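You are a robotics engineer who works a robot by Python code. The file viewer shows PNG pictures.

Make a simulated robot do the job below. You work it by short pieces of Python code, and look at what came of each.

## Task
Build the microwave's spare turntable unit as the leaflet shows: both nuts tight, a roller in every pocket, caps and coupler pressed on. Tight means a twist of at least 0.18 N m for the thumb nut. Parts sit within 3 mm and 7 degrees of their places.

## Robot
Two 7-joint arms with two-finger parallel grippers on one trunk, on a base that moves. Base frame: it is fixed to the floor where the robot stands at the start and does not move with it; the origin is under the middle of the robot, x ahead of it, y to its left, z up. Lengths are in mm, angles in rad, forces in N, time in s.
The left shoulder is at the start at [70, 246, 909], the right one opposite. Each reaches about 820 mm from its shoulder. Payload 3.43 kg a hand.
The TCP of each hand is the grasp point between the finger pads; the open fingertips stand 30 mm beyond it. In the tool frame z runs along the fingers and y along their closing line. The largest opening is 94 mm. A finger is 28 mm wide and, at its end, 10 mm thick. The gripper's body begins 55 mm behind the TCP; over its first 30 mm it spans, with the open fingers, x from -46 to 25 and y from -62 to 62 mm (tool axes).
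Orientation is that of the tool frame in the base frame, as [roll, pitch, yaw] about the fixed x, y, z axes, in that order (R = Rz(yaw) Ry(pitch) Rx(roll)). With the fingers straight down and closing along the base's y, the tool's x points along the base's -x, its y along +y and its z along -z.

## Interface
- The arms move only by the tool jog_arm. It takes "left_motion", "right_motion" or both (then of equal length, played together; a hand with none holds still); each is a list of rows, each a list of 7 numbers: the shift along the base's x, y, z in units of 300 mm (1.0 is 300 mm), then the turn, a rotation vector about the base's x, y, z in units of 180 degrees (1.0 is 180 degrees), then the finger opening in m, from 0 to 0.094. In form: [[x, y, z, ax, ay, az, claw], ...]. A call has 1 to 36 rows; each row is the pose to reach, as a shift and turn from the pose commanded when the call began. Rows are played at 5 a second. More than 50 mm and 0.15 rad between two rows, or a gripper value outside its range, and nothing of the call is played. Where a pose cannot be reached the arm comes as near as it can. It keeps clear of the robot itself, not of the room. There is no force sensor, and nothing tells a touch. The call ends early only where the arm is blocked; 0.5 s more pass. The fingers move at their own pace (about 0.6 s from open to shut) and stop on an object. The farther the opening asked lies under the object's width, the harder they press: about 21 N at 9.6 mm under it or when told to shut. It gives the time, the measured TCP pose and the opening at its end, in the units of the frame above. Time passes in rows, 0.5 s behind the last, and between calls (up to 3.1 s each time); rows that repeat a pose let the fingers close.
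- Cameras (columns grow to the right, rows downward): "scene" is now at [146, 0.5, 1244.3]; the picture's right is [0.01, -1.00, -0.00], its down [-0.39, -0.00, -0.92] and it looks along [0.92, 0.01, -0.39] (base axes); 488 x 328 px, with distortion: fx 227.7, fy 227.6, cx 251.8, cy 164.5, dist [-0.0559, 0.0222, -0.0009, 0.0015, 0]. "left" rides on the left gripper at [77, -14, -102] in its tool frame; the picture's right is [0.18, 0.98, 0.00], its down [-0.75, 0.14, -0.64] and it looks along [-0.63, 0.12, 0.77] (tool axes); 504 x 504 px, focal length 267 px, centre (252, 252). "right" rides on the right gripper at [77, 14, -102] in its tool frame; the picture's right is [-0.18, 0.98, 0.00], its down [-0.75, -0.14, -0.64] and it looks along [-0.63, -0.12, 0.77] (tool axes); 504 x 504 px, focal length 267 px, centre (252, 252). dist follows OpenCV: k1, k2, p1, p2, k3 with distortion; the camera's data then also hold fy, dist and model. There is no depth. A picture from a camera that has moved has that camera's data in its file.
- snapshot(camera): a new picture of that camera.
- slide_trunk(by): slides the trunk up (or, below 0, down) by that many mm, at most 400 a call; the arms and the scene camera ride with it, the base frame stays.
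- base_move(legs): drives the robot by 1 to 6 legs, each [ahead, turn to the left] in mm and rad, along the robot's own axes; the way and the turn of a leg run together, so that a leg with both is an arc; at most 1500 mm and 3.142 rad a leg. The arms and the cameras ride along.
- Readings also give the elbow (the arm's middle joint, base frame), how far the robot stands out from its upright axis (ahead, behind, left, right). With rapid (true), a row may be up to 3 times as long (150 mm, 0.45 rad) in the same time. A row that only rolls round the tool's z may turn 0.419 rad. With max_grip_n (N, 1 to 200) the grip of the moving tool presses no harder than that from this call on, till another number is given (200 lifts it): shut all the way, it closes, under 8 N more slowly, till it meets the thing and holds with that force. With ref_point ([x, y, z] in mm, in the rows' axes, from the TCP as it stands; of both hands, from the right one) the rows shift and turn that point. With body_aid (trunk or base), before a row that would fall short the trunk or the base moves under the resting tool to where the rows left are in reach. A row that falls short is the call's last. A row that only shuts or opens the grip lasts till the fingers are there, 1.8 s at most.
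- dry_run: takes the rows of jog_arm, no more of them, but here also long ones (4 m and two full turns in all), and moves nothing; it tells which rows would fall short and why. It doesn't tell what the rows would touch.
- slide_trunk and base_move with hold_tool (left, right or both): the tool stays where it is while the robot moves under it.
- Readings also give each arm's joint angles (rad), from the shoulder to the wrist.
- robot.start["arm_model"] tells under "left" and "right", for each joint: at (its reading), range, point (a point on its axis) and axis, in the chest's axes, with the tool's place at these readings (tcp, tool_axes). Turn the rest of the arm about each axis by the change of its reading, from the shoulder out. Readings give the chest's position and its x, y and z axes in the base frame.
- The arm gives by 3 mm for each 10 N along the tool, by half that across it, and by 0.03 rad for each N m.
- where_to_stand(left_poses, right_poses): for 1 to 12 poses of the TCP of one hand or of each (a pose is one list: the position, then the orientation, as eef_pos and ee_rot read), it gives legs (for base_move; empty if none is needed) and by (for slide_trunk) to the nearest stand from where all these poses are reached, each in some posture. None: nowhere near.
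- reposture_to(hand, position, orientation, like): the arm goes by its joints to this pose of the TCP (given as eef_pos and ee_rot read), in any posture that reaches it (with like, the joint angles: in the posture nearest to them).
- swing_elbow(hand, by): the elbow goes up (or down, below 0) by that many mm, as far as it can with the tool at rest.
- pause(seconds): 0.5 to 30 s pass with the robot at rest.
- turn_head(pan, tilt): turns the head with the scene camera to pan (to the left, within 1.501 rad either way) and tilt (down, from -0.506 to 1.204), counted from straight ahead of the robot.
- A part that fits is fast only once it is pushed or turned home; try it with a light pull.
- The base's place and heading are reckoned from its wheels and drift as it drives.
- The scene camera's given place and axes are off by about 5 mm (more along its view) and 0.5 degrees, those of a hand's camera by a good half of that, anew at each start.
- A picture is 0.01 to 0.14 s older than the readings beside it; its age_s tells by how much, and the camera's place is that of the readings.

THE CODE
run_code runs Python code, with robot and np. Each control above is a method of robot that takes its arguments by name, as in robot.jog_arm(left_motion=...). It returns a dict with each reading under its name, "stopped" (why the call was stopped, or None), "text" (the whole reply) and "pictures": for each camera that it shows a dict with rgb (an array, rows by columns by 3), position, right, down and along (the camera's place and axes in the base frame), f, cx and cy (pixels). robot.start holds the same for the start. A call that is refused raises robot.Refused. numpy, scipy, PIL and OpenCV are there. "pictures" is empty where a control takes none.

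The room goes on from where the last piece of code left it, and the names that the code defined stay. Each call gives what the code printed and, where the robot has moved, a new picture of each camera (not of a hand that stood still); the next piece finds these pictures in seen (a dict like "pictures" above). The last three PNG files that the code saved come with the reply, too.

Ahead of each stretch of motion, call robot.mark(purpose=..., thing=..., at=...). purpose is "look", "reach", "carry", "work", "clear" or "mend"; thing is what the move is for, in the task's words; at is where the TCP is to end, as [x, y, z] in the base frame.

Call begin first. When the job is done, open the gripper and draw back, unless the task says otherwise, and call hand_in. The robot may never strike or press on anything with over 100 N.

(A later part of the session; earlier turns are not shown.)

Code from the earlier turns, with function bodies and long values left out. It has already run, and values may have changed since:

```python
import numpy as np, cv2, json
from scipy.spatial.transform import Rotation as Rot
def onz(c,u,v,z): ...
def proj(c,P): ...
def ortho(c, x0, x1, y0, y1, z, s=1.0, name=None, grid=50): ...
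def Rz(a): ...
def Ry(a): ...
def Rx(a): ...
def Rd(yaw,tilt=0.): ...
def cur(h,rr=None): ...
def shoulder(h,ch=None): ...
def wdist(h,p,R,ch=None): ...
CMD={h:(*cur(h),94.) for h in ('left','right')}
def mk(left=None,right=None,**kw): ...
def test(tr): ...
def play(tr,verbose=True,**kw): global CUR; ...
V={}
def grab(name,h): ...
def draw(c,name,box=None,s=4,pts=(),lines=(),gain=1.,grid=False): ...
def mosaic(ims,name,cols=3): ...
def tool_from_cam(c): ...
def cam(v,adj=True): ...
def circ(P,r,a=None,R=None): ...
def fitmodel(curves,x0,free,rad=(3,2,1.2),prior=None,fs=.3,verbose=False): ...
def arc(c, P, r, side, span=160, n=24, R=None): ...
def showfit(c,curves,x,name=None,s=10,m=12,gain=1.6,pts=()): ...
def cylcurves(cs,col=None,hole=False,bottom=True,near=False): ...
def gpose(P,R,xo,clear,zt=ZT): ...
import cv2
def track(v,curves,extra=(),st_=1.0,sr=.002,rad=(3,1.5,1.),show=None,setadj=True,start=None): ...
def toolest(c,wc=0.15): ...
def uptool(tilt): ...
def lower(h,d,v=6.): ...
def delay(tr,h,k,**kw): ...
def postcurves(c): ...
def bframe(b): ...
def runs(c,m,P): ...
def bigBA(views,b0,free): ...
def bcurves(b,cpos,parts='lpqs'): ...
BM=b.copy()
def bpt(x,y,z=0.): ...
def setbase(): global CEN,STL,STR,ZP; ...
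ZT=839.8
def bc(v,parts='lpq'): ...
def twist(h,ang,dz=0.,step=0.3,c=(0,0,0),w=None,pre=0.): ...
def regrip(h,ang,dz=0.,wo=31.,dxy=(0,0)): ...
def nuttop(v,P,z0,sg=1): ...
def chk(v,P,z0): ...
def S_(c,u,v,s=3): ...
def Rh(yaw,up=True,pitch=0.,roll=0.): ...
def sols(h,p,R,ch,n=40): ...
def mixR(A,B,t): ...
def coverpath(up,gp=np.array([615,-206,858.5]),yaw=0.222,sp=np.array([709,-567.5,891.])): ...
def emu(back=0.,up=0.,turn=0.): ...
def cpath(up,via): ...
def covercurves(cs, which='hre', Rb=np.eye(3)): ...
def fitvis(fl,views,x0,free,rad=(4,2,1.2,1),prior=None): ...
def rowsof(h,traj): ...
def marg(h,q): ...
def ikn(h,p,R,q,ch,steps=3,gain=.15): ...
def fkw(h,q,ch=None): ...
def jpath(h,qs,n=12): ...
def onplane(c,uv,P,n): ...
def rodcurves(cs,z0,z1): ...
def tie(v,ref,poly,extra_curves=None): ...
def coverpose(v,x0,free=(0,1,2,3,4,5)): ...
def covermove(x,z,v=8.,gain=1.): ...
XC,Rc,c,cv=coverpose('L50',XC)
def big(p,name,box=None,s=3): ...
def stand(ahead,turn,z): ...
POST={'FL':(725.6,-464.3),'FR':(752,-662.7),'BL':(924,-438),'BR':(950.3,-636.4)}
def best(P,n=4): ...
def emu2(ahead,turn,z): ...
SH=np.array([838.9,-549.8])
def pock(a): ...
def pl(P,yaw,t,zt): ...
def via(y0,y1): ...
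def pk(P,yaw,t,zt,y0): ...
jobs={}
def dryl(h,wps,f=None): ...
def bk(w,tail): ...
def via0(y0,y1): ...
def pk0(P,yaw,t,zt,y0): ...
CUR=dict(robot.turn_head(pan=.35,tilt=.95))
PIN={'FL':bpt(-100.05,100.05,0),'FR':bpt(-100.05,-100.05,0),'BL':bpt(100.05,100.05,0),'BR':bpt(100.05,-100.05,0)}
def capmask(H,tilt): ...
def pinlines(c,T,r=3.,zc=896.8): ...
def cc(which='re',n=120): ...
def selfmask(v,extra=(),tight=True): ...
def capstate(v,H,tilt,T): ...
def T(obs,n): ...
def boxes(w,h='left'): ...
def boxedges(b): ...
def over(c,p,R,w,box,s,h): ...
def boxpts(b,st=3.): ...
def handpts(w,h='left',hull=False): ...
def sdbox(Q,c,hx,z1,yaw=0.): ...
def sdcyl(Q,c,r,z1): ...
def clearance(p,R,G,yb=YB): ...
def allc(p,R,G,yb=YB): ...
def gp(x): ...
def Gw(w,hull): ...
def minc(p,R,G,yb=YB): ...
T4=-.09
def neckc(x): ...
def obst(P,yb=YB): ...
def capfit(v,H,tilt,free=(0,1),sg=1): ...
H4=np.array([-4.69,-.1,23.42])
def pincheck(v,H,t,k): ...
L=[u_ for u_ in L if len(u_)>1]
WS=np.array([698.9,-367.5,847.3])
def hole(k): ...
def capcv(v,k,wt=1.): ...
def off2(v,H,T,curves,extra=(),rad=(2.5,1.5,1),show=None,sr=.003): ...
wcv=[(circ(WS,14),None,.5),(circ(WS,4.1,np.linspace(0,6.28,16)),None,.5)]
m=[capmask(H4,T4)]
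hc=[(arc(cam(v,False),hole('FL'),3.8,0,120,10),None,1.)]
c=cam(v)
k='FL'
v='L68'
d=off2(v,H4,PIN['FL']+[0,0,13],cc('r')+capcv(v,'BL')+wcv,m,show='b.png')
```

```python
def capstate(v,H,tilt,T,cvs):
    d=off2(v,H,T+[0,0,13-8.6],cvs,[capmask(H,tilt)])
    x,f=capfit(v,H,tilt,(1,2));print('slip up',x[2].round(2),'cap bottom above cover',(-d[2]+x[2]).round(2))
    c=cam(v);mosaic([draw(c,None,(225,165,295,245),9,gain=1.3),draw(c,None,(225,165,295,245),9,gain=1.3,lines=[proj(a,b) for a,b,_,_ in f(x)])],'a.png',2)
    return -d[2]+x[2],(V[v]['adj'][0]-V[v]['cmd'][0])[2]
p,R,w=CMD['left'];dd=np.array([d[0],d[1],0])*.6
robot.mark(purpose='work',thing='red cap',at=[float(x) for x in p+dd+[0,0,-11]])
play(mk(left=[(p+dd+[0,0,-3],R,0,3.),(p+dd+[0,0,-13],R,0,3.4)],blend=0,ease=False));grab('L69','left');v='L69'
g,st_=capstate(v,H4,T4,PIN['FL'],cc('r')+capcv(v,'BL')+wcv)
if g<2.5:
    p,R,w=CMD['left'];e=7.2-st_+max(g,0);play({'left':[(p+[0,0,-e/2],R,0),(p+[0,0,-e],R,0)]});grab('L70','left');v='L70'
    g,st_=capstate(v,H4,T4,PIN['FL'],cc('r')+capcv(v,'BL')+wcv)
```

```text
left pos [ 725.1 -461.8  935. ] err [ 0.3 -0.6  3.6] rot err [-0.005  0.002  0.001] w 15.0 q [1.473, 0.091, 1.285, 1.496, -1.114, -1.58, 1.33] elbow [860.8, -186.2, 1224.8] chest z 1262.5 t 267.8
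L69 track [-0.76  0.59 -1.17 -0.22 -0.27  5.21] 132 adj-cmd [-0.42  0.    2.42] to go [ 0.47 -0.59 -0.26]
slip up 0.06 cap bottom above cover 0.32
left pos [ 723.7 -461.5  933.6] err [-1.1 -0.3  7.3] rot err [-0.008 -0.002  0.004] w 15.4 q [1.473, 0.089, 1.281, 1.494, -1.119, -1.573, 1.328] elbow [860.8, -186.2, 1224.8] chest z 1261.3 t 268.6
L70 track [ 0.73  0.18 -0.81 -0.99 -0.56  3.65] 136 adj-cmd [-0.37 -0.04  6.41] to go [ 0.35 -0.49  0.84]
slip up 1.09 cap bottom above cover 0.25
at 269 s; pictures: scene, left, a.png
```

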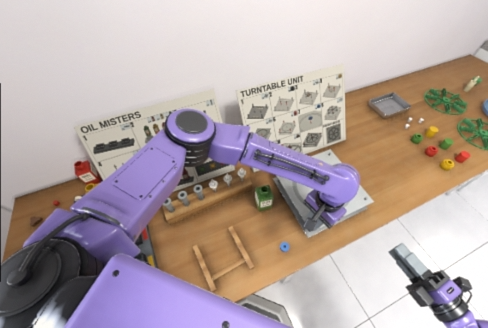

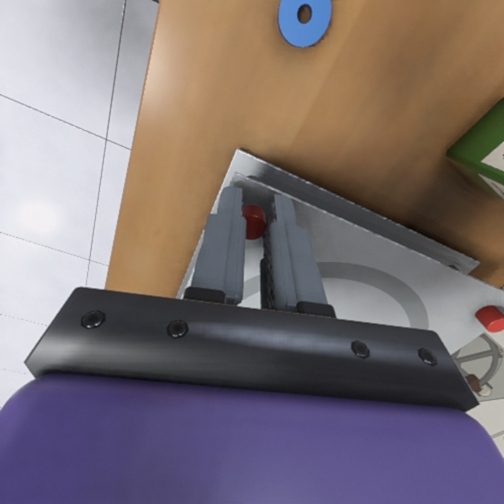

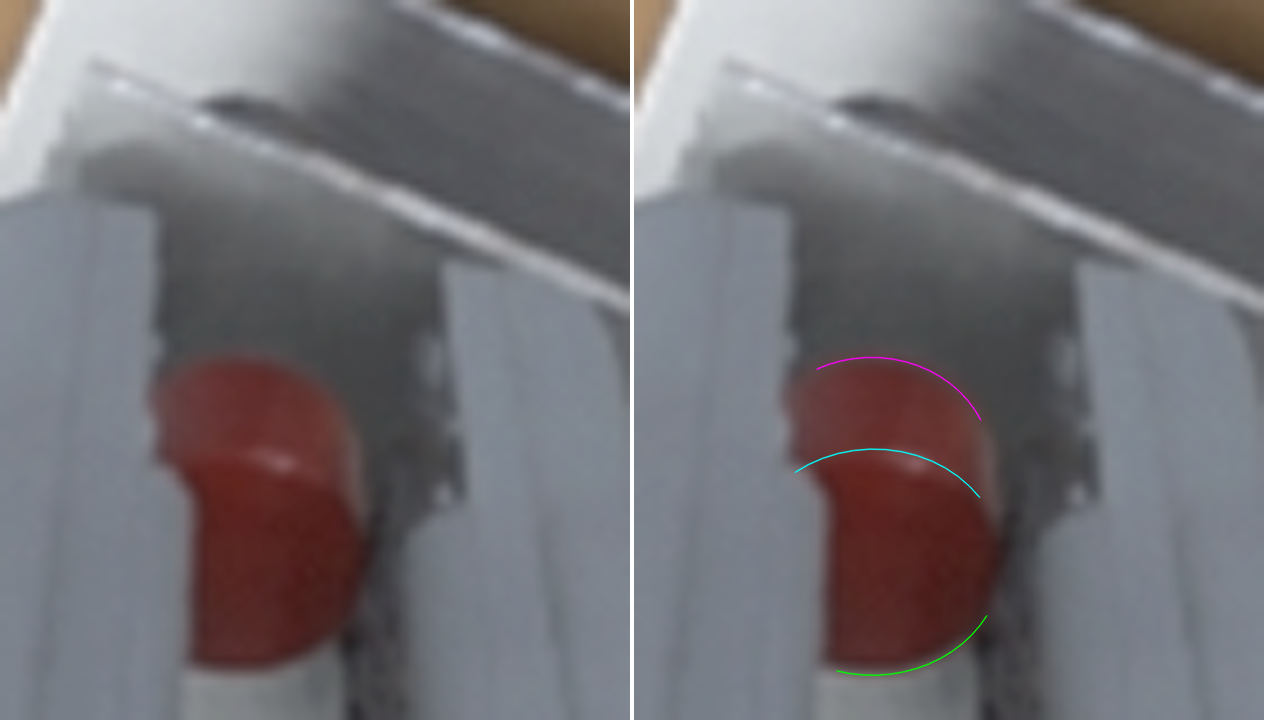

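```python
def pull(st_,name,H,t,k,cvs,amt=2.2):
    p,R,w=CMD['left'];play({'left':[(p+[0,0,st_*.7],R,0),(p+[0,0,st_+amt],R,0)]});grab(name,'left');return capstate(name,H,t,PIN[k],cvs(name))
g,st2=pull(st_,'L71',H4,T4,'FL',lambda v:cc('r')+capcv(v,'BL')+wcv)
```

```text
left pos [ 723.8 -461.7  933.5] err [-1.  -0.5 -1.4] rot err [-0.001  0.003  0.003] w 15.1 q [1.461, 0.091, 1.293, 1.492, -1.117, -1.59, 1.33] elbow [860.8, -181.6, 1222.7] chest z 1261.8 t 269.5
L71 track [ 0.62  0.19 -0.91 -0.49 -0.97  3.95] 134 adj-cmd [-0.18 -0.15 -2.42] to go [ 0.28 -0.54  1.08]
slip up 1.44 cap bottom above cover 0.36
at 269 s; pictures: scene, a.png
```

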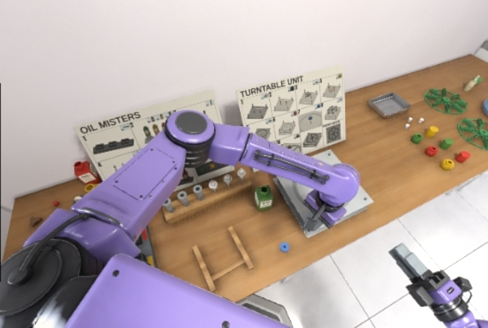

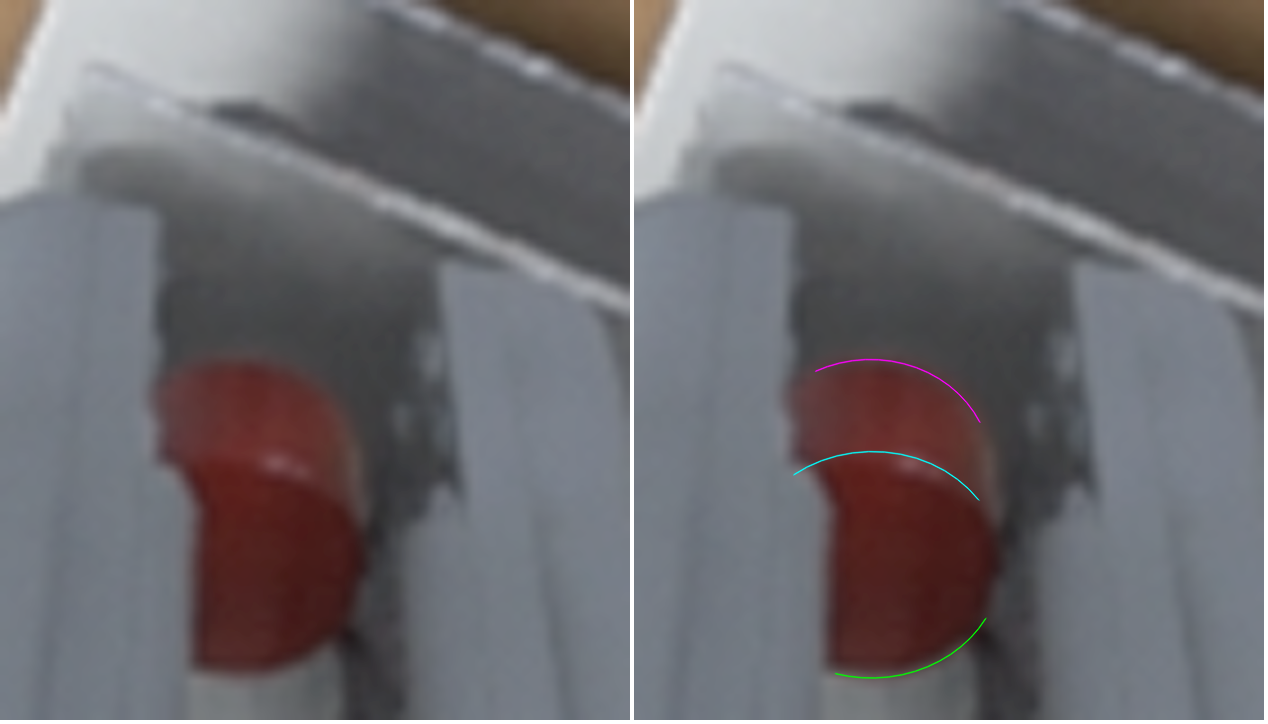

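```python
start=[((800,-400,1020),Rd(-1.,0))]
full={}
full['c2>BR']=jobs['c2']+jobs['c2'][-2::-1]+pl(POST['BR'],-1.2,.15,897)
full['c1>FR']=jobs['c1']+jobs['c1'][-2::-1]+pl(POST['FR'],-1.4,.15,897)
full['w']=pl(POST['FR'],-1.4,.15,897)[:1]+pl((698.9,-367.5),-1.2,0.1,ZT)+[((760,-450,990),Rd(-1.2,.1))]+pl(SH,-1.2,0.1,897)
full['cp']=jobs['cp']+jobs['cp'][-2::-1]+pl(SH,-1.,.15,920)
for y in ('ring0','ring1.05'): full[y]=jobs[y]+jobs[y][-2::-1]+pl(SH,-.915,0,920)
for r_,a,y in (('r1',3,.132),('r1',0,.132),('r6',2,-.915),('r6',5,-.915),('r1',4,1.179),('r1',1,1.179),('r6',1,1.179)):
    w=jobs[r_];full['%s>p%d %.1f'%(r_,a,y)]=w+w[-2:2:-1]+via(y,1.68)[::-1]+pl(pock(a),y,0,911)
for st in ((70,-.12,1256),(60,-.14,1256),(50,-.18,1256)):
    f=emu2(*st);print(st,shoulder('left',stand(*st)[1]).round())
    for k,w in full.items():
        try: t=dryl('left',start+w,f)
        except robot.Refused as e: t=' '*28+str(e)
        if 'every' not in t: print('  ',k,len(w)+1,t[28:170])
print(CUR['stands out'],CUR['right_elbow'])
```

```text
(70, -0.12, 1256) [ 702.  -78. 1256.]
   r1>p1 1.2 14 row 13, 14 (row 13: the arm would meet the robot's body; short by 113.0 mm and 0.052 rad
   r6>p1 1.2 14 row 13, 14 (row 13: the arm would meet the robot's body; short by 80.0 mm and 0.035 rad
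(60, -0.14, 1256) [ 696.  -77. 1256.]
   r1>p1 1.2 14 row 13, 14 (row 13: the arm would meet the robot's body; short by 91.0 mm and 0.035 rad
   r6>p1 1.2 14 row 13, 14 (row 13: the arm would meet the robot's body; short by 91.0 mm and 0.035 rad
(50, -0.18, 1256) [ 693.  -80. 1256.]
   r1>p1 1.2 14 row 13, 14 (row 13: the arm would meet the robot's body; short by 80.0 mm and 0.035 rad
   r6>p1 1.2 14 row 13, 14 (row 13: the arm would meet the robot's body; short by 80.0 mm and 0.035 rad
[489.0, 272.0, 311.0, 599.0] [171.6, -639.6, 1237.4]
at 269 s; pictures: scene
```

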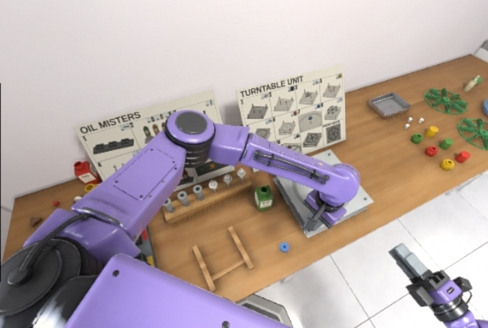

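```python
def leave(wl,w0=24,dz=None):
    """open at the seat, then the given way"""
    p,R,w=CMD['left'];ps=p+[0,0,-2.2 if dz is None else dz];save=CMD['left'];CMD['left']=(ps,R,w0)
    tr=mk(left=wl(ps,R));CMD['left']=save;return {'left':[(ps,R,w0)]},tr
C2=np.array([1061.1,344.4]);TC=.2;Rc=Rd(.5,TC);pg=gpose(C2,Rc,5,2.,840.3)+[0,0,-.5]
pre,tr=leave(lambda ps,R:[(ps+[4,6,40],R,28,28),((865,-265,1040),Rd(-.75,0),30),((965,0,1060),Rd(-.1,0),30),((1005,230,1040),Rd(.35,.12),32),(pg+[-10,-8,70],Rc,32),(pg+[0,0,15],Rc,32,28),(pg,Rc,30,10)])
print(test({'left':pre['left']+tr['left']}),min(allc(p_,R_,Gw(30,True))[0] for p_,R_,_ in tr['left']))
robot.mark(purpose='clear',thing='red cap',at=[float(x) for x in tr['left'][2][0]]);play(pre,verbose=False)
robot.mark(purpose='reach',thing='red cap',at=[float(x) for x in pg]);play(tr);grab('L72','left')
def capin(v,C):
    c=cam(v);cv=cylcurves([c],near=True);x,_=fitmodel(cv,[*C,853.3,7.95,12.8],[0,1],verbose=True)
    p,R=toolest(V[v]);H=R.T@(x[:3]-p);print(x,'in tool',H,'low corner',(p+R@[14,0,30])[2]);showfit(c,cv,x,'a.png',6,50);return H
H2=capin('L72',C2)
```

```text
(29, 'every row is in reach') (49.5, 'finger', 'leaf')
left pos [1061.1  344.7  875. ] err [0.9 0.8 1. ] rot err [ 0.002 -0.    -0.001] w 29.8 q [2.34, 2.164, 0.808, 1.161, -1.6, -1.363, 0.752] elbow [710.4, 244.9, 1147.0] chest z 1261.8 t 276.5
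rms 0.217 med 0.15
[1061.44   344.226  853.3      7.95    12.8  ] in tool [ 4.3   -0.457 21.103] low corner 842.6501201271525
at 277 s; pictures: scene, left, a.png
```

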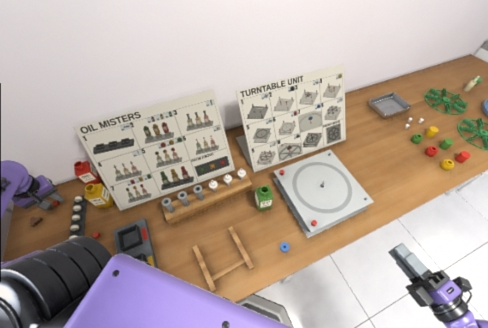

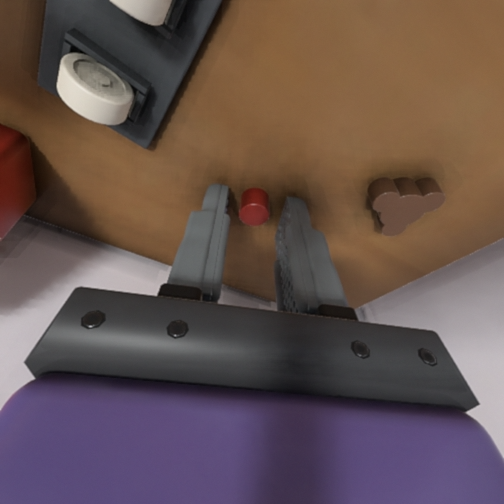

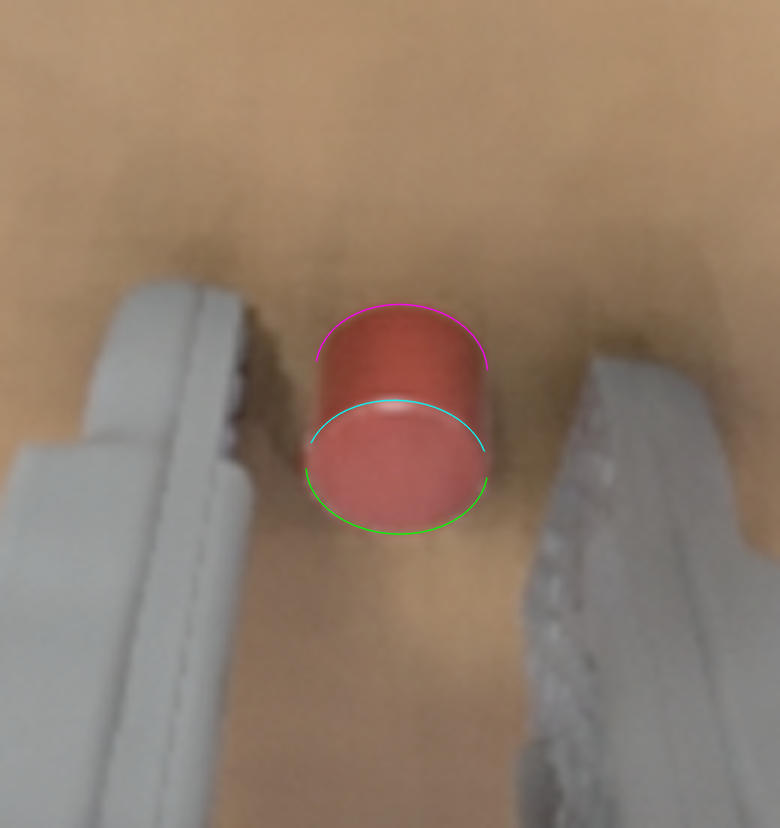

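```python
p,R,w=CMD['left'];play({'left':[(p,R,0)]});grab('L73','left')
H2[1]=-.1;x,f=capfit('L73',H2,TC);print(x)
wl=[(p+[-3,-2,30],R,0,28),((1005,230,1035),Rd(.3,.12),0),((965,0,1060),Rd(-.25,0),0),((905,-270,1055),Rd(-.8,.1),0),((865,-450,1035),Rd(-1.06,TC),0)]
tr=mk(left=wl);print(test(tr),min(allc(p_,R_,Gw(16,True))[0] for p_,R_,_ in tr['left']))
robot.mark(purpose='carry',thing='red cap',at=[950.,-636.,931.])
play(tr);grab('L74','left');grab('S14','scene');grab('R50','right')
x,f=capfit('L74',H2,TC);print(x)
```

```text
left pos [1061.1  344.7  874.8] err [0.9 0.8 0.8] rot err [ 0.002 -0.    -0.001] w 15.3 q [2.34, 2.164, 0.808, 1.159, -1.6, -1.361, 0.75] elbow [710.4, 244.9, 1147.0] chest z 1261.8 t 277.1
[ 0.11  -0.098  0.     0.   ]
(23, 'every row is in reach') (48.2, 'finger', 'leaf')
left pos [ 865.4 -447.1 1035.9] err [0.4 2.9 0.9] rot err [0.003 0.002 0.003] w 15.3 q [1.702, 0.449, 1.318, 1.674, -1.199, -1.456, 1.248] elbow [905.4, -89.9, 1287.7] chest z 1260.2 t 282.2
[ 0.209 -0.155  0.     0.   ]
at 282 s; pictures: scene, left
```

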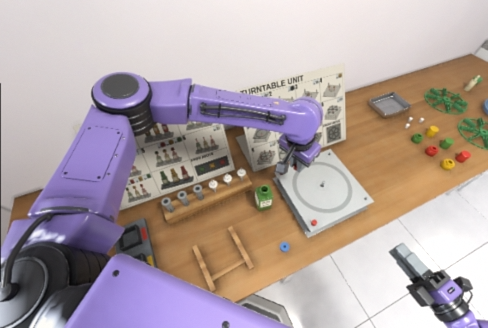

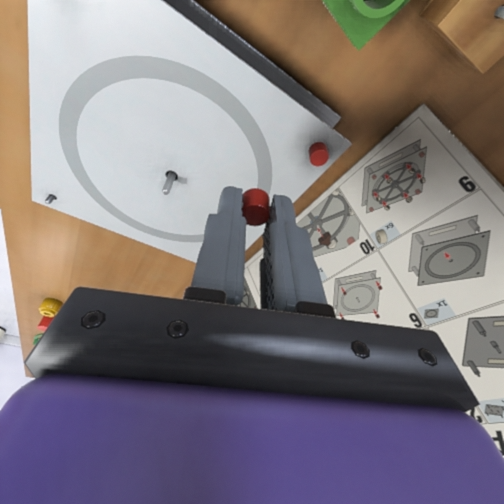

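```python
old=list(CUR['robot x, y, heading']);r=robot.base_move(legs=[[60,-.14]]);CUR=dict(r);print(r['text'][:600],r['stopped'])
new=list(CUR['robot x, y, heading']);A=Rz(new[2]-old[2])
for h in CMD:
    p,R,w=CMD[h];CMD[h]=(np.r_[new[:2],0]+A@(p-np.r_[old[:2],0]),A@R,w);pc,Rc_=cur(h);print(h,CMD[h][0].round(1),pc,Rot.from_matrix(Rc_@CMD[h][1].T).as_rotvec().round(3))
grab('L75','left');grab('S15','scene');grab('R51','right')
```

```text
clock: 284.0
left_eef_pos: [867.3, -546.4, 1037.0]
left_ee_rot: [3.141, 0.2, 1.946]
left_width: 15.3
left_joint angles: [1.703, 0.447, 1.316, 1.672, -1.199, -1.454, 1.248]
left_elbow: [956.3, -202.0, 1290.3]
right_eef_pos: [537.8, -672.7, 966.6]
right_ee_rot: [-1.575, -0.004, -1.506]
right_width: 16.1
right_joint angles: [0.515, 1.578, 1.613, 1.991, 1.08, -1.047, 1.974]
right_elbow: [155.6, -641.9, 1239.2]
trunk travel left (down, up): [-840.0, 0.0]
robot x, y, heading: [472.5, -203.8, -0.786]
stands out: [559.0, 272.0, 416.0, 598.0]
chest position: [472.3, -201.3, 1258.9]
chest axes: [[0.7069 None
left [ 866.3 -551.3 1035. ] [ 867.3 -546.4 1037. ] [ 0.    -0.001  0.004]
right [ 538.1 -674.2  964.3] [ 537.8 -672.7  966.6] [-0.004  0.004  0.004]
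at 284 s; pictures: scene, right, left
```

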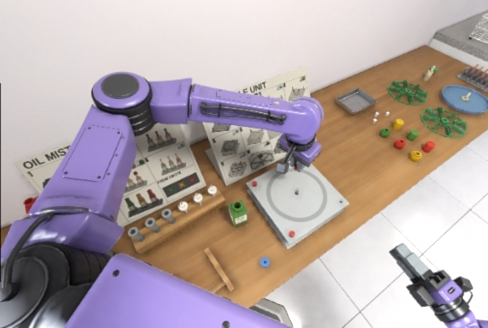

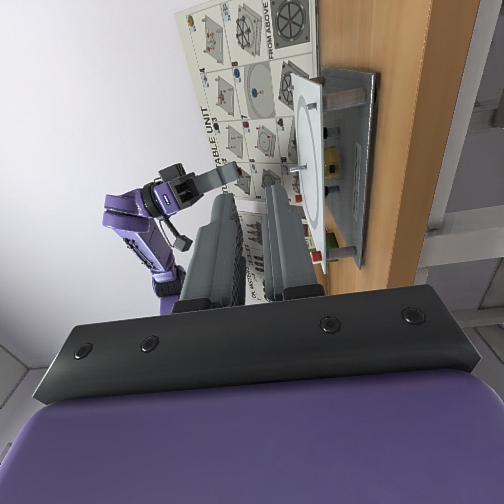

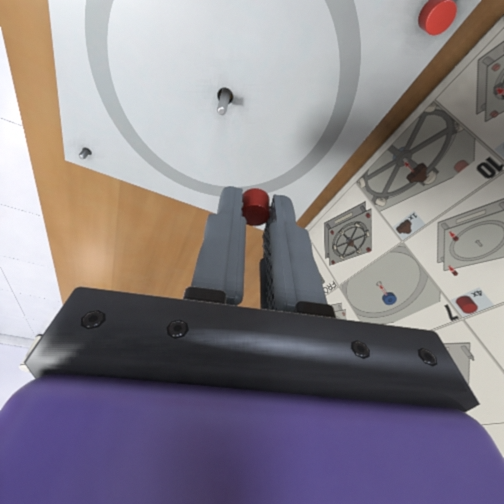

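```python
m=[capmask(H2,TC)]
for v in ('L74','L75'):
    p,R,x,n=track(v,cc('re')+capcv(v,'BL'),m,st_=4,sr=.006,rad=(6,3,1.5,1),show='b.png');print(v,x.round(2),n,'eef-cam',(V[v]['p']-tool_from_cam(V[v])[0]).round(1))
pa,Ra=V['L74']['adj'];pb,Rb=V['L75']['adj'];A=Rb@Ra.T;print('true turn by left cam',Rot.from_matrix(A).as_rotvec().round(4))
for v in ('R50','R51'):
    p,R,x,n=track(v,cc('re')+capcv(v,'BL')+capcv(v,'FL'),[],st_=4,sr=.006,rad=(4,2,1.2,1),show='c.png');print(v,x.round(2),n)
# scene: planar drift from feature matches on the bench
def feat(v):
    im=ortho(V[v],560,1300,-1500,450,842,1.,grid=0);g=cv2.cvtColor(im,cv2.COLOR_RGB2GRAY).astype(np.float32);return np.clip(128+200*(g-cv2.GaussianBlur(g,(0,0),12))/(cv2.GaussianBlur(g,(0,0),12)+20),0,255).astype(np.uint8)
def blob(v,P,key):
    c=V[v];uv=proj(c,np.array([P,P],float))[0];i,j=int(uv[1]),int(uv[0]);W=7;im=c['rgb'][i-W:i+W+1,j-W:j+W+1].astype(float);s=key(im);s=np.clip(s-(np.median(s)+.4*(s.max()-np.median(s))),0,None)
    yy,xx=np.mgrid[i-W:i+W+1,j-W:j+W+1];return onz(c,(s*xx).sum()/s.sum(),(s*yy).sum()/s.sum(),P[2])
redk=lambda im:im[...,0]-1.6*im[...,1];bluek=lambda im:im[...,2]-im[...,0];greenk=lambda im:im[...,1]-im[...,0]
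g1=onz(V['S14'],417.5,138,855);g2=onz(V['S14'],447.5,142.5,860);r1=onz(V['S14'],432,150,855)
for P,k in ((WS,bluek),(PIN['FL'],redk),(g1,greenk),(g2,greenk),(r1,redk)): a_,b_=blob('S14',P,k),blob('S15',P,k);print(np.round(P),(b_-a_).round(1))
```

```text
rms 0.152 med 0.112
L74 [ 0.42 -0.66  0.27 -2.08  2.89  2.77] 567 eef-cam [-0.7  2.6 -0.2]
rms 0.15 med 0.116
L75 [ 0.85  1.43  0.21 -5.62  0.36  2.57] 418 eef-cam [ 0.6 -0.6 -0.6]
true turn by left cam [-0.006 -0.004 -0.138]
rms 0.186 med 0.092
R50 [ 0.76 -1.87  0.12 -1.47  1.95 10.12] 676
rms 0.206 med 0.089
R51 [ 0.84  1.39 -0.13 -1.8   0.86  2.61] 634
[ 699. -368.  847.] [-0.3 -0.9  0. ]
[ 726. -464.  905.] [-0.2 -1.1  0. ]
[  941. -1062.   855.] [-0.1 -0.4  0. ]
[  880. -1160.   860.] [-1.6  0.   0. ]
[  869. -1073.   855.] [-0.6 -1.9  0. ]
at 284 s; pictures: b.png, c.png
```

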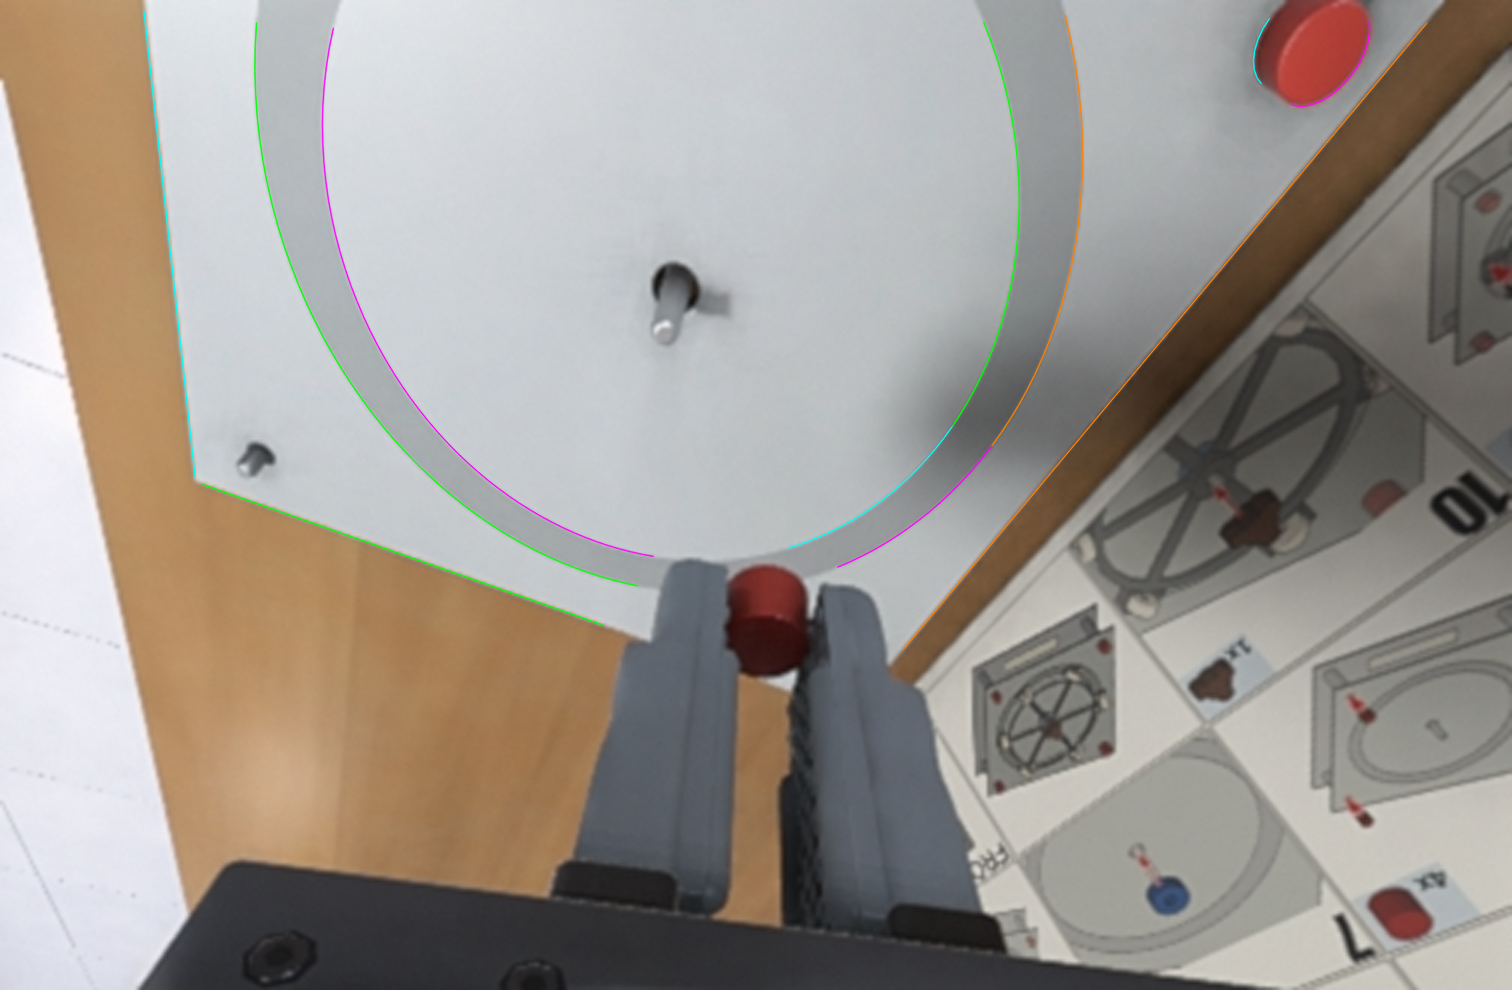

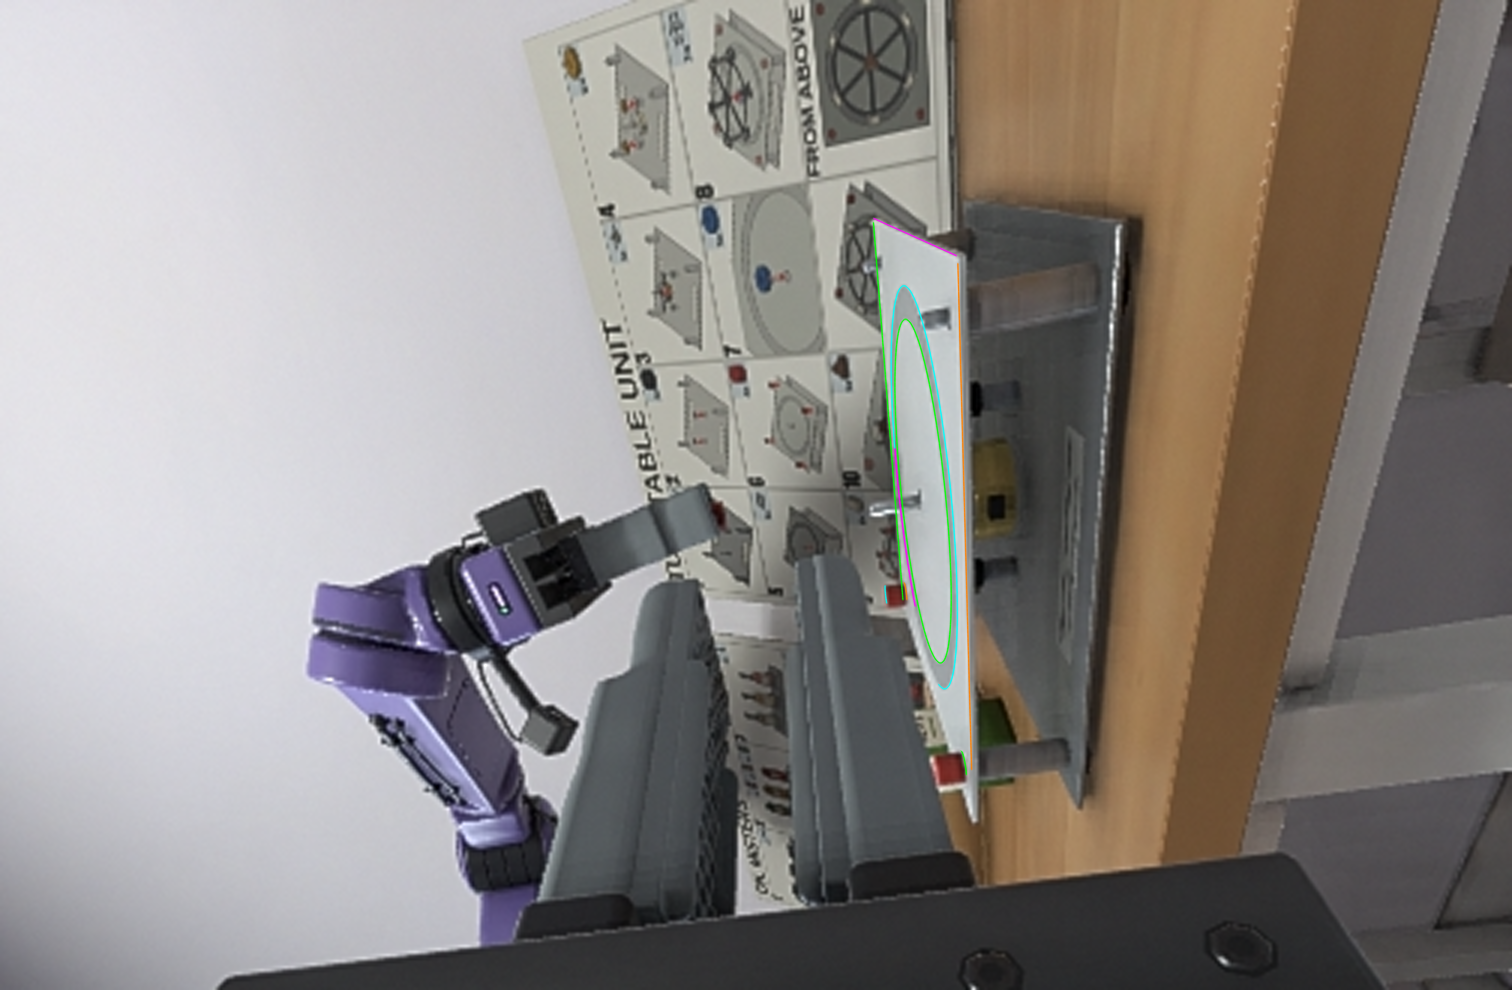

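```python
A=Rz(-.1385);e=pa-V['L74']['cmd'][0];CMD['left']=(pb-A@e,A@V['L74']['cmd'][1],0);print(e,CMD['left'][0])
CMD['right']=(cur('right')[0]+[.3,1.2,-1.],CMD['right'][1],16)
H2=H2+.1*uptool(TC)[:,0]
RB_=Rd(-1.2,TC);ph=PIN['BR']+[0,0,13+9]-RB_@H2
tr=mk(left=[(ph+[-14,15,40],RB_,0),(ph,RB_,0,20)]);print(test(tr),wdist('left',ph-[0,0,20],RB_))
play(tr);grab('L76','left');v='L76';m=[capmask(H2,TC)]
d=off2(v,H2,PIN['BR']+[0,0,13],cc('re'),m,rad=(4,2,1.2,1),show='b.png')
def pinshow(v,k):
    c=cam(v);uv=proj(c,np.array([PIN[k]]*2))[0];b=(uv[0]-17,uv[1]-22,uv[0]+17,uv[1]+16)
    mosaic([draw(c,None,b,20,gain=1.3),draw(c,None,b,20,gain=1.3,lines=pinlines(c,PIN[k])+[proj(c,circ(hole(k),3.8))])],'a.png',2)
pinshow(v,'BR')
```

```text
[0.923 1.851 1.204] [ 866.899 -546.579 1036.101]
(7, 'every row is in reach') 594.7476086187139
left pos [ 952.  -635.5  951.9] err [1.6 0.8 3. ] rot err [ 0.001 -0.     0.005] w 15.3 q [1.461, 0.119, 1.34, 0.888, -1.204, -1.332, 0.763] elbow [903.1, -280.3, 1220.6] chest z 1259.8 t 286.6
rms 0.216 med 0.072
L76 track [ 0.73  0.44  0.66 -8.12  0.22  3.8 ] 177 adj-cmd [2.21 0.97 3.39] to go [ -2.19  -0.84 -12.39]
at 287 s; pictures: scene, left, b.png, a.png
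```

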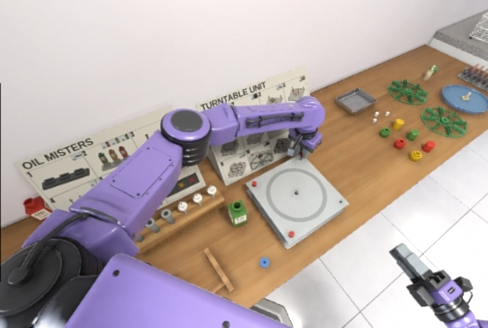

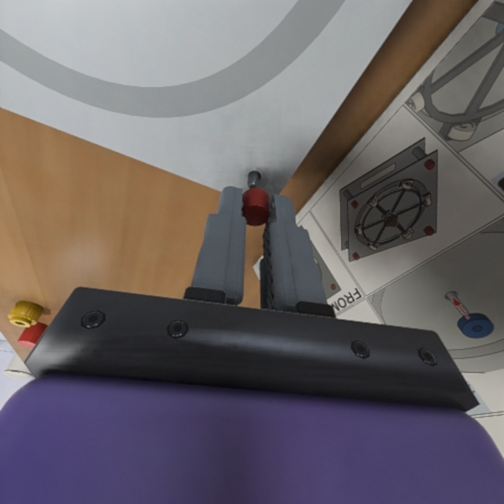

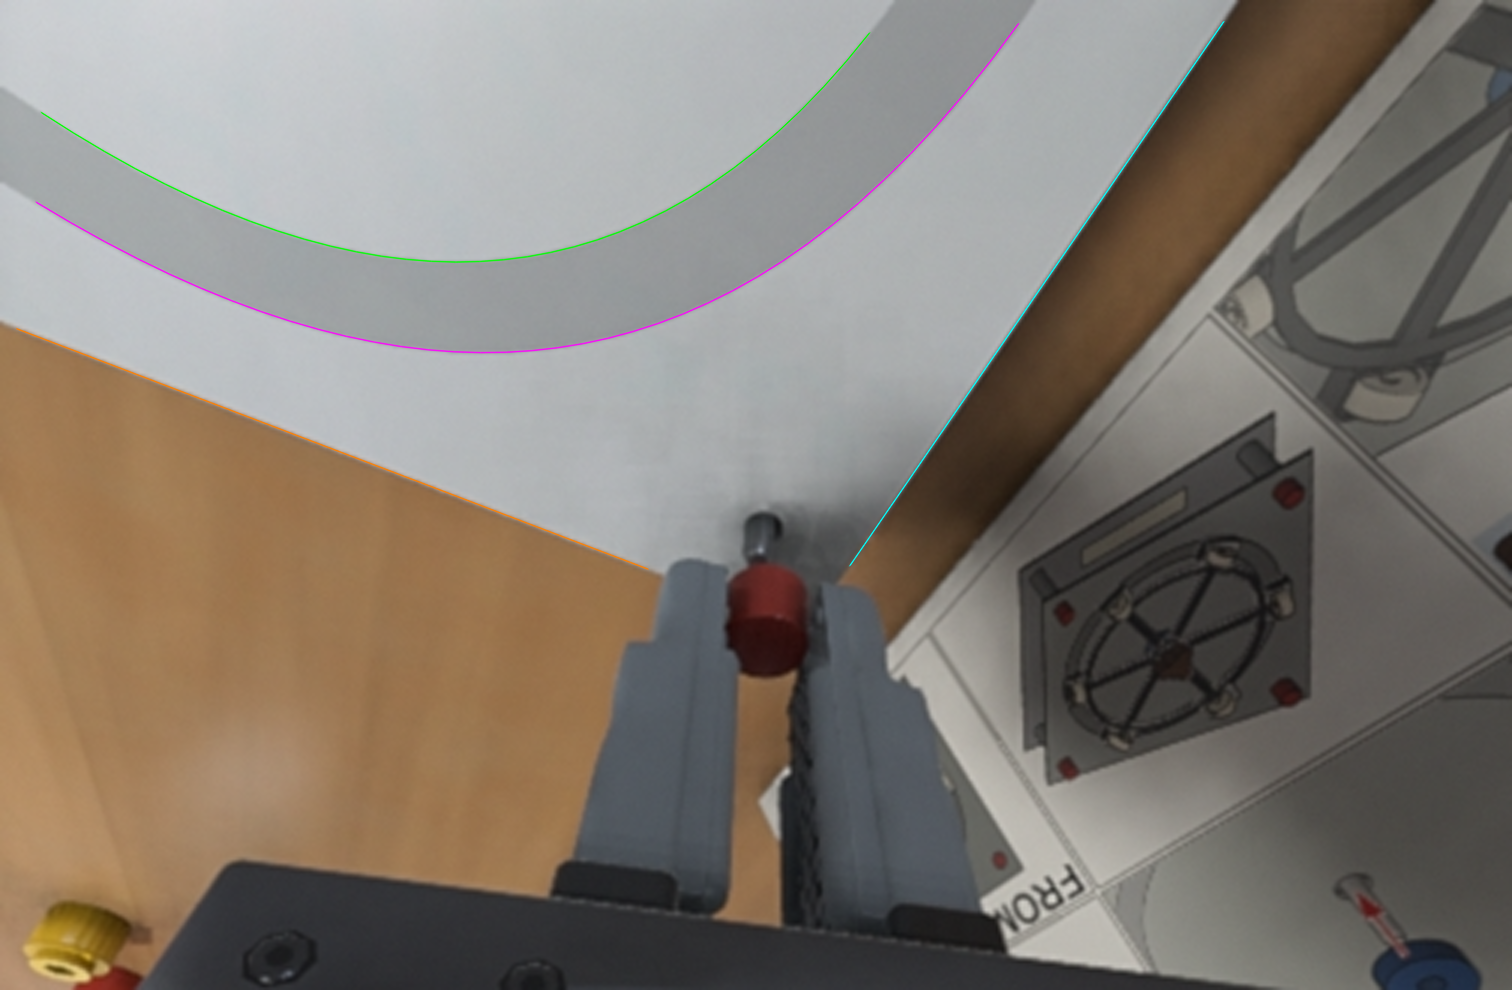

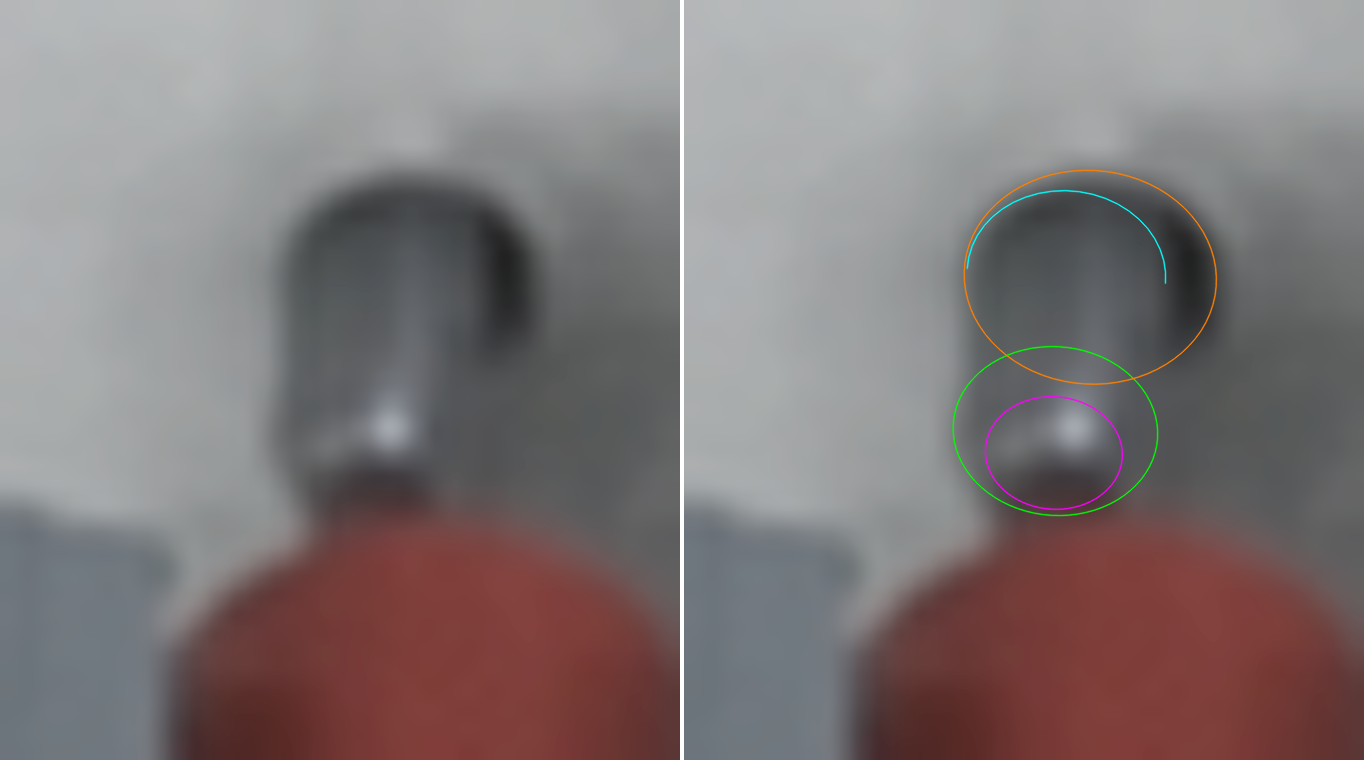

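```python
play(lower('left',np.array([d[0]*.7,d[1]*.7,d[2]+3.5])));grab('L77','left');v='L77'
d=off2(v,H2,PIN['BR']+[0,0,13],cc('re'),m,rad=(4,2,1.2,1));print(capfit(v,H2,TC)[0])
```

```text
left pos [ 950.9 -637.9  941.6] err [ 2.  -1.   1.6] rot err [ 0.001 -0.     0.005] w 15.3 q [1.445, 0.103, 1.332, 0.864, -1.21, -1.314, 0.752] elbow [902.0, -279.6, 1217.9] chest z 1259.8 t 287.7
L77 track [ 0.22  1.23  1.44 -7.78  0.4   2.64] 169 adj-cmd [2.05 0.29 3.06] to go [-0.5   0.42 -3.18]
[ 0.02  -0.134  0.     0.   ]
at 288 s; pictures: scene, left
```

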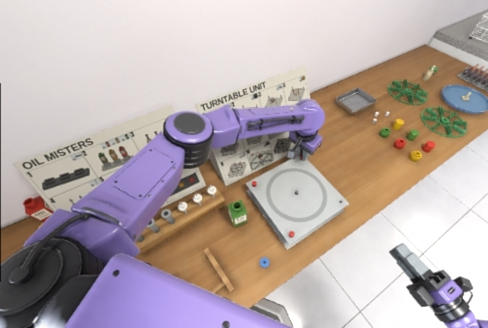

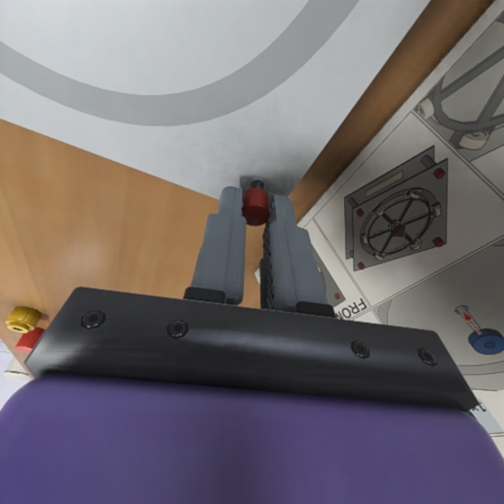

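```python
def presscap(k,H,t,d,b,names,cvs):
    p,R,w=CMD['left'];dd=np.array([d[0],d[1],0])*.9;dz=d[2]-8.6
    robot.mark(purpose='work',thing='red cap',at=[float(x) for x in p+dd+[0,0,dz]])
    play(mk(left=[(p+dd+[0,0,-1.5],R,0,1.5),(p+dd+[0,0,dz-2],R,0,3.4)],blend=0,ease=False));grab(names[0],'left')
    g,s_=capstate(names[0],H,t,PIN[k],cvs(names[0]))
    if g>2.5: print('NOT ON');return
    p,R,w=CMD['left'];e=6.3-(s_-b)+max(g-.2,0);play({'left':[(p+[0,0,-e/2],R,0),(p+[0,0,-e],R,0)]});grab(names[1],'left')
    g,s_=capstate(names[1],H,t,PIN[k],cvs(names[1]))
    if g>1: print('NOT HOME');return
    print(pull(s_-b,names[2],H,t,k,cvs,2.5))
presscap('BR',H2,TC,d,2.3,('L78','L79','L80'),lambda v:cc('re'))
```

```text
left pos [ 948.5 -635.7  932.2] err [0.1 0.8 5.9] rot err [-0.002 -0.001  0.005] w 15.3 q [1.415, 0.096, 1.351, 0.846, -1.243, -1.306, 0.745] elbow [898.2, -281.7, 1207.1] chest z 1259.5 t 289.0
L78 track [  1.65   0.74   0.81 -11.    -0.87   5.27] 167 adj-cmd [1.64 1.38 6.7 ] to go [ 0.32 -0.93 -1.64]
slip up 0.05 cap bottom above cover 1.69
left pos [ 948.5 -635.7  932.2] err [0.1 0.8 9.3] rot err [-0.002 -0.001  0.007] w 15.3 q [1.414, 0.093, 1.351, 0.838, -1.241, -1.306, 0.74] elbow [900.6, -279.6, 1206.2] chest z 1260.4 t 289.7
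L79 track [ 1.61  0.63  0.82 -8.8  -0.58  4.64] 167 adj-cmd [ 1.61  1.27 10.1 ] to go [ 0.35 -0.86 -1.65]
slip up 0.03 cap bottom above cover 1.68
NOT HOME
at 290 s; pictures: scene, left, a.png
```

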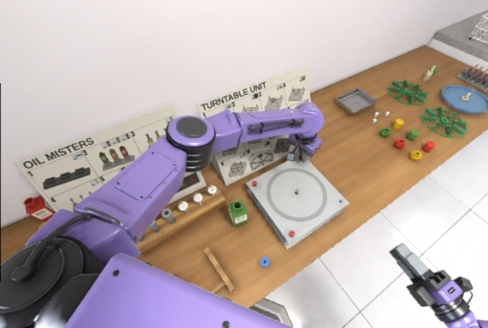

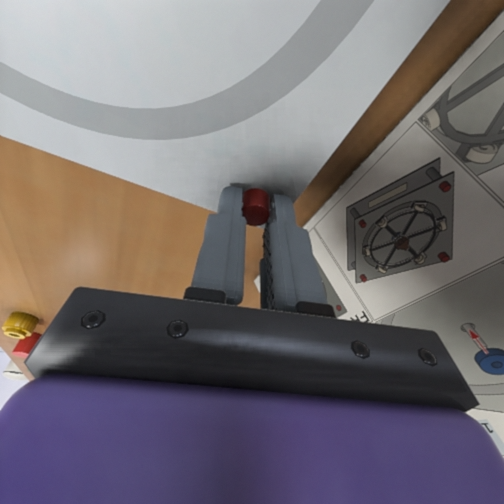

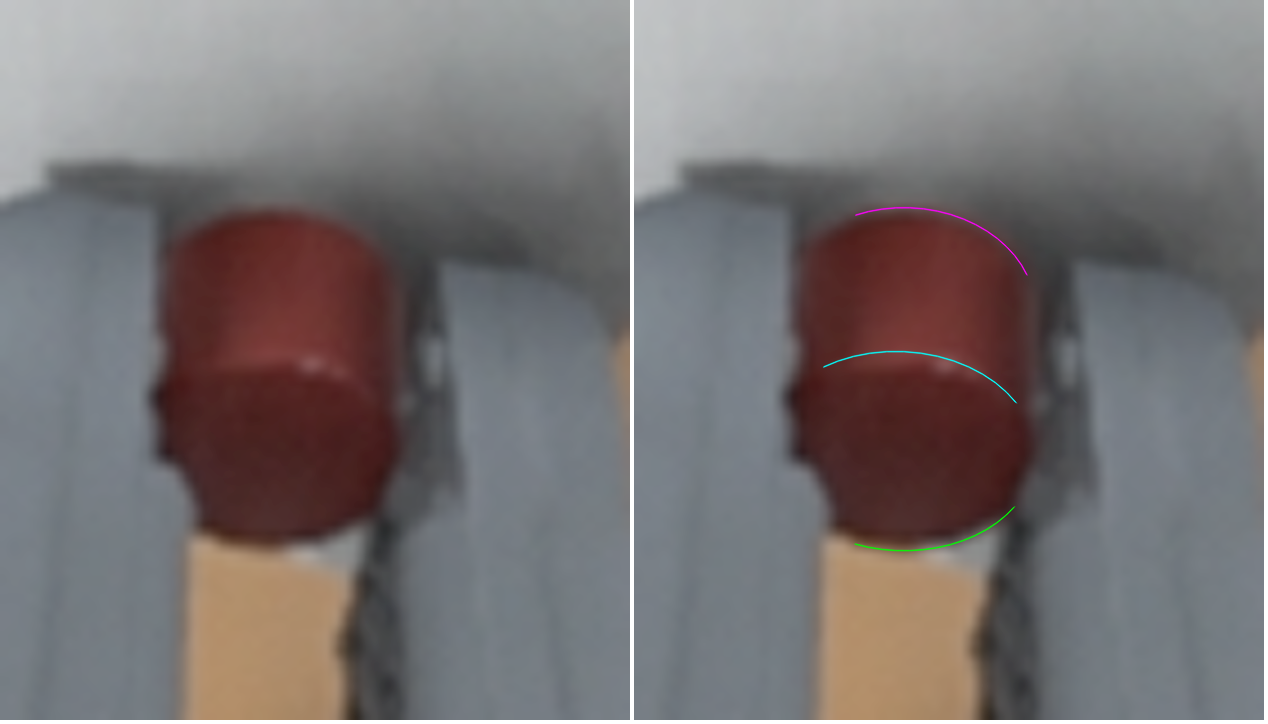

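```python
print(pull(10.1-3.0,'L80',H2,TC,'BR',lambda v:cc('re'),2.7))
grab('R52','right');draw(V['R52'],'b.png',(270,60,350,280),5,gain=1.2)
```

```text
left pos [ 948.7 -635.9  932.2] err [ 0.3  0.6 -0.5] rot err [0.005 0.005 0.005] w 15.3 q [1.422, 0.101, 1.346, 0.855, -1.232, -1.309, 0.747] elbow [899.1, -281.5, 1209.4] chest z 1259.4 t 290.3
L80 track [ 1.31  0.49  0.93 -8.3  -0.53  3.01] 167 adj-cmd [1.67 0.98 0.36] to go [ 0.39 -0.71 -1.71]
slip up 0.07 cap bottom above cover 1.78
(np.float64(1.7758132734936916), np.float64(0.35682119053694805))
at 290 s; pictures: scene, a.png, b.png
```

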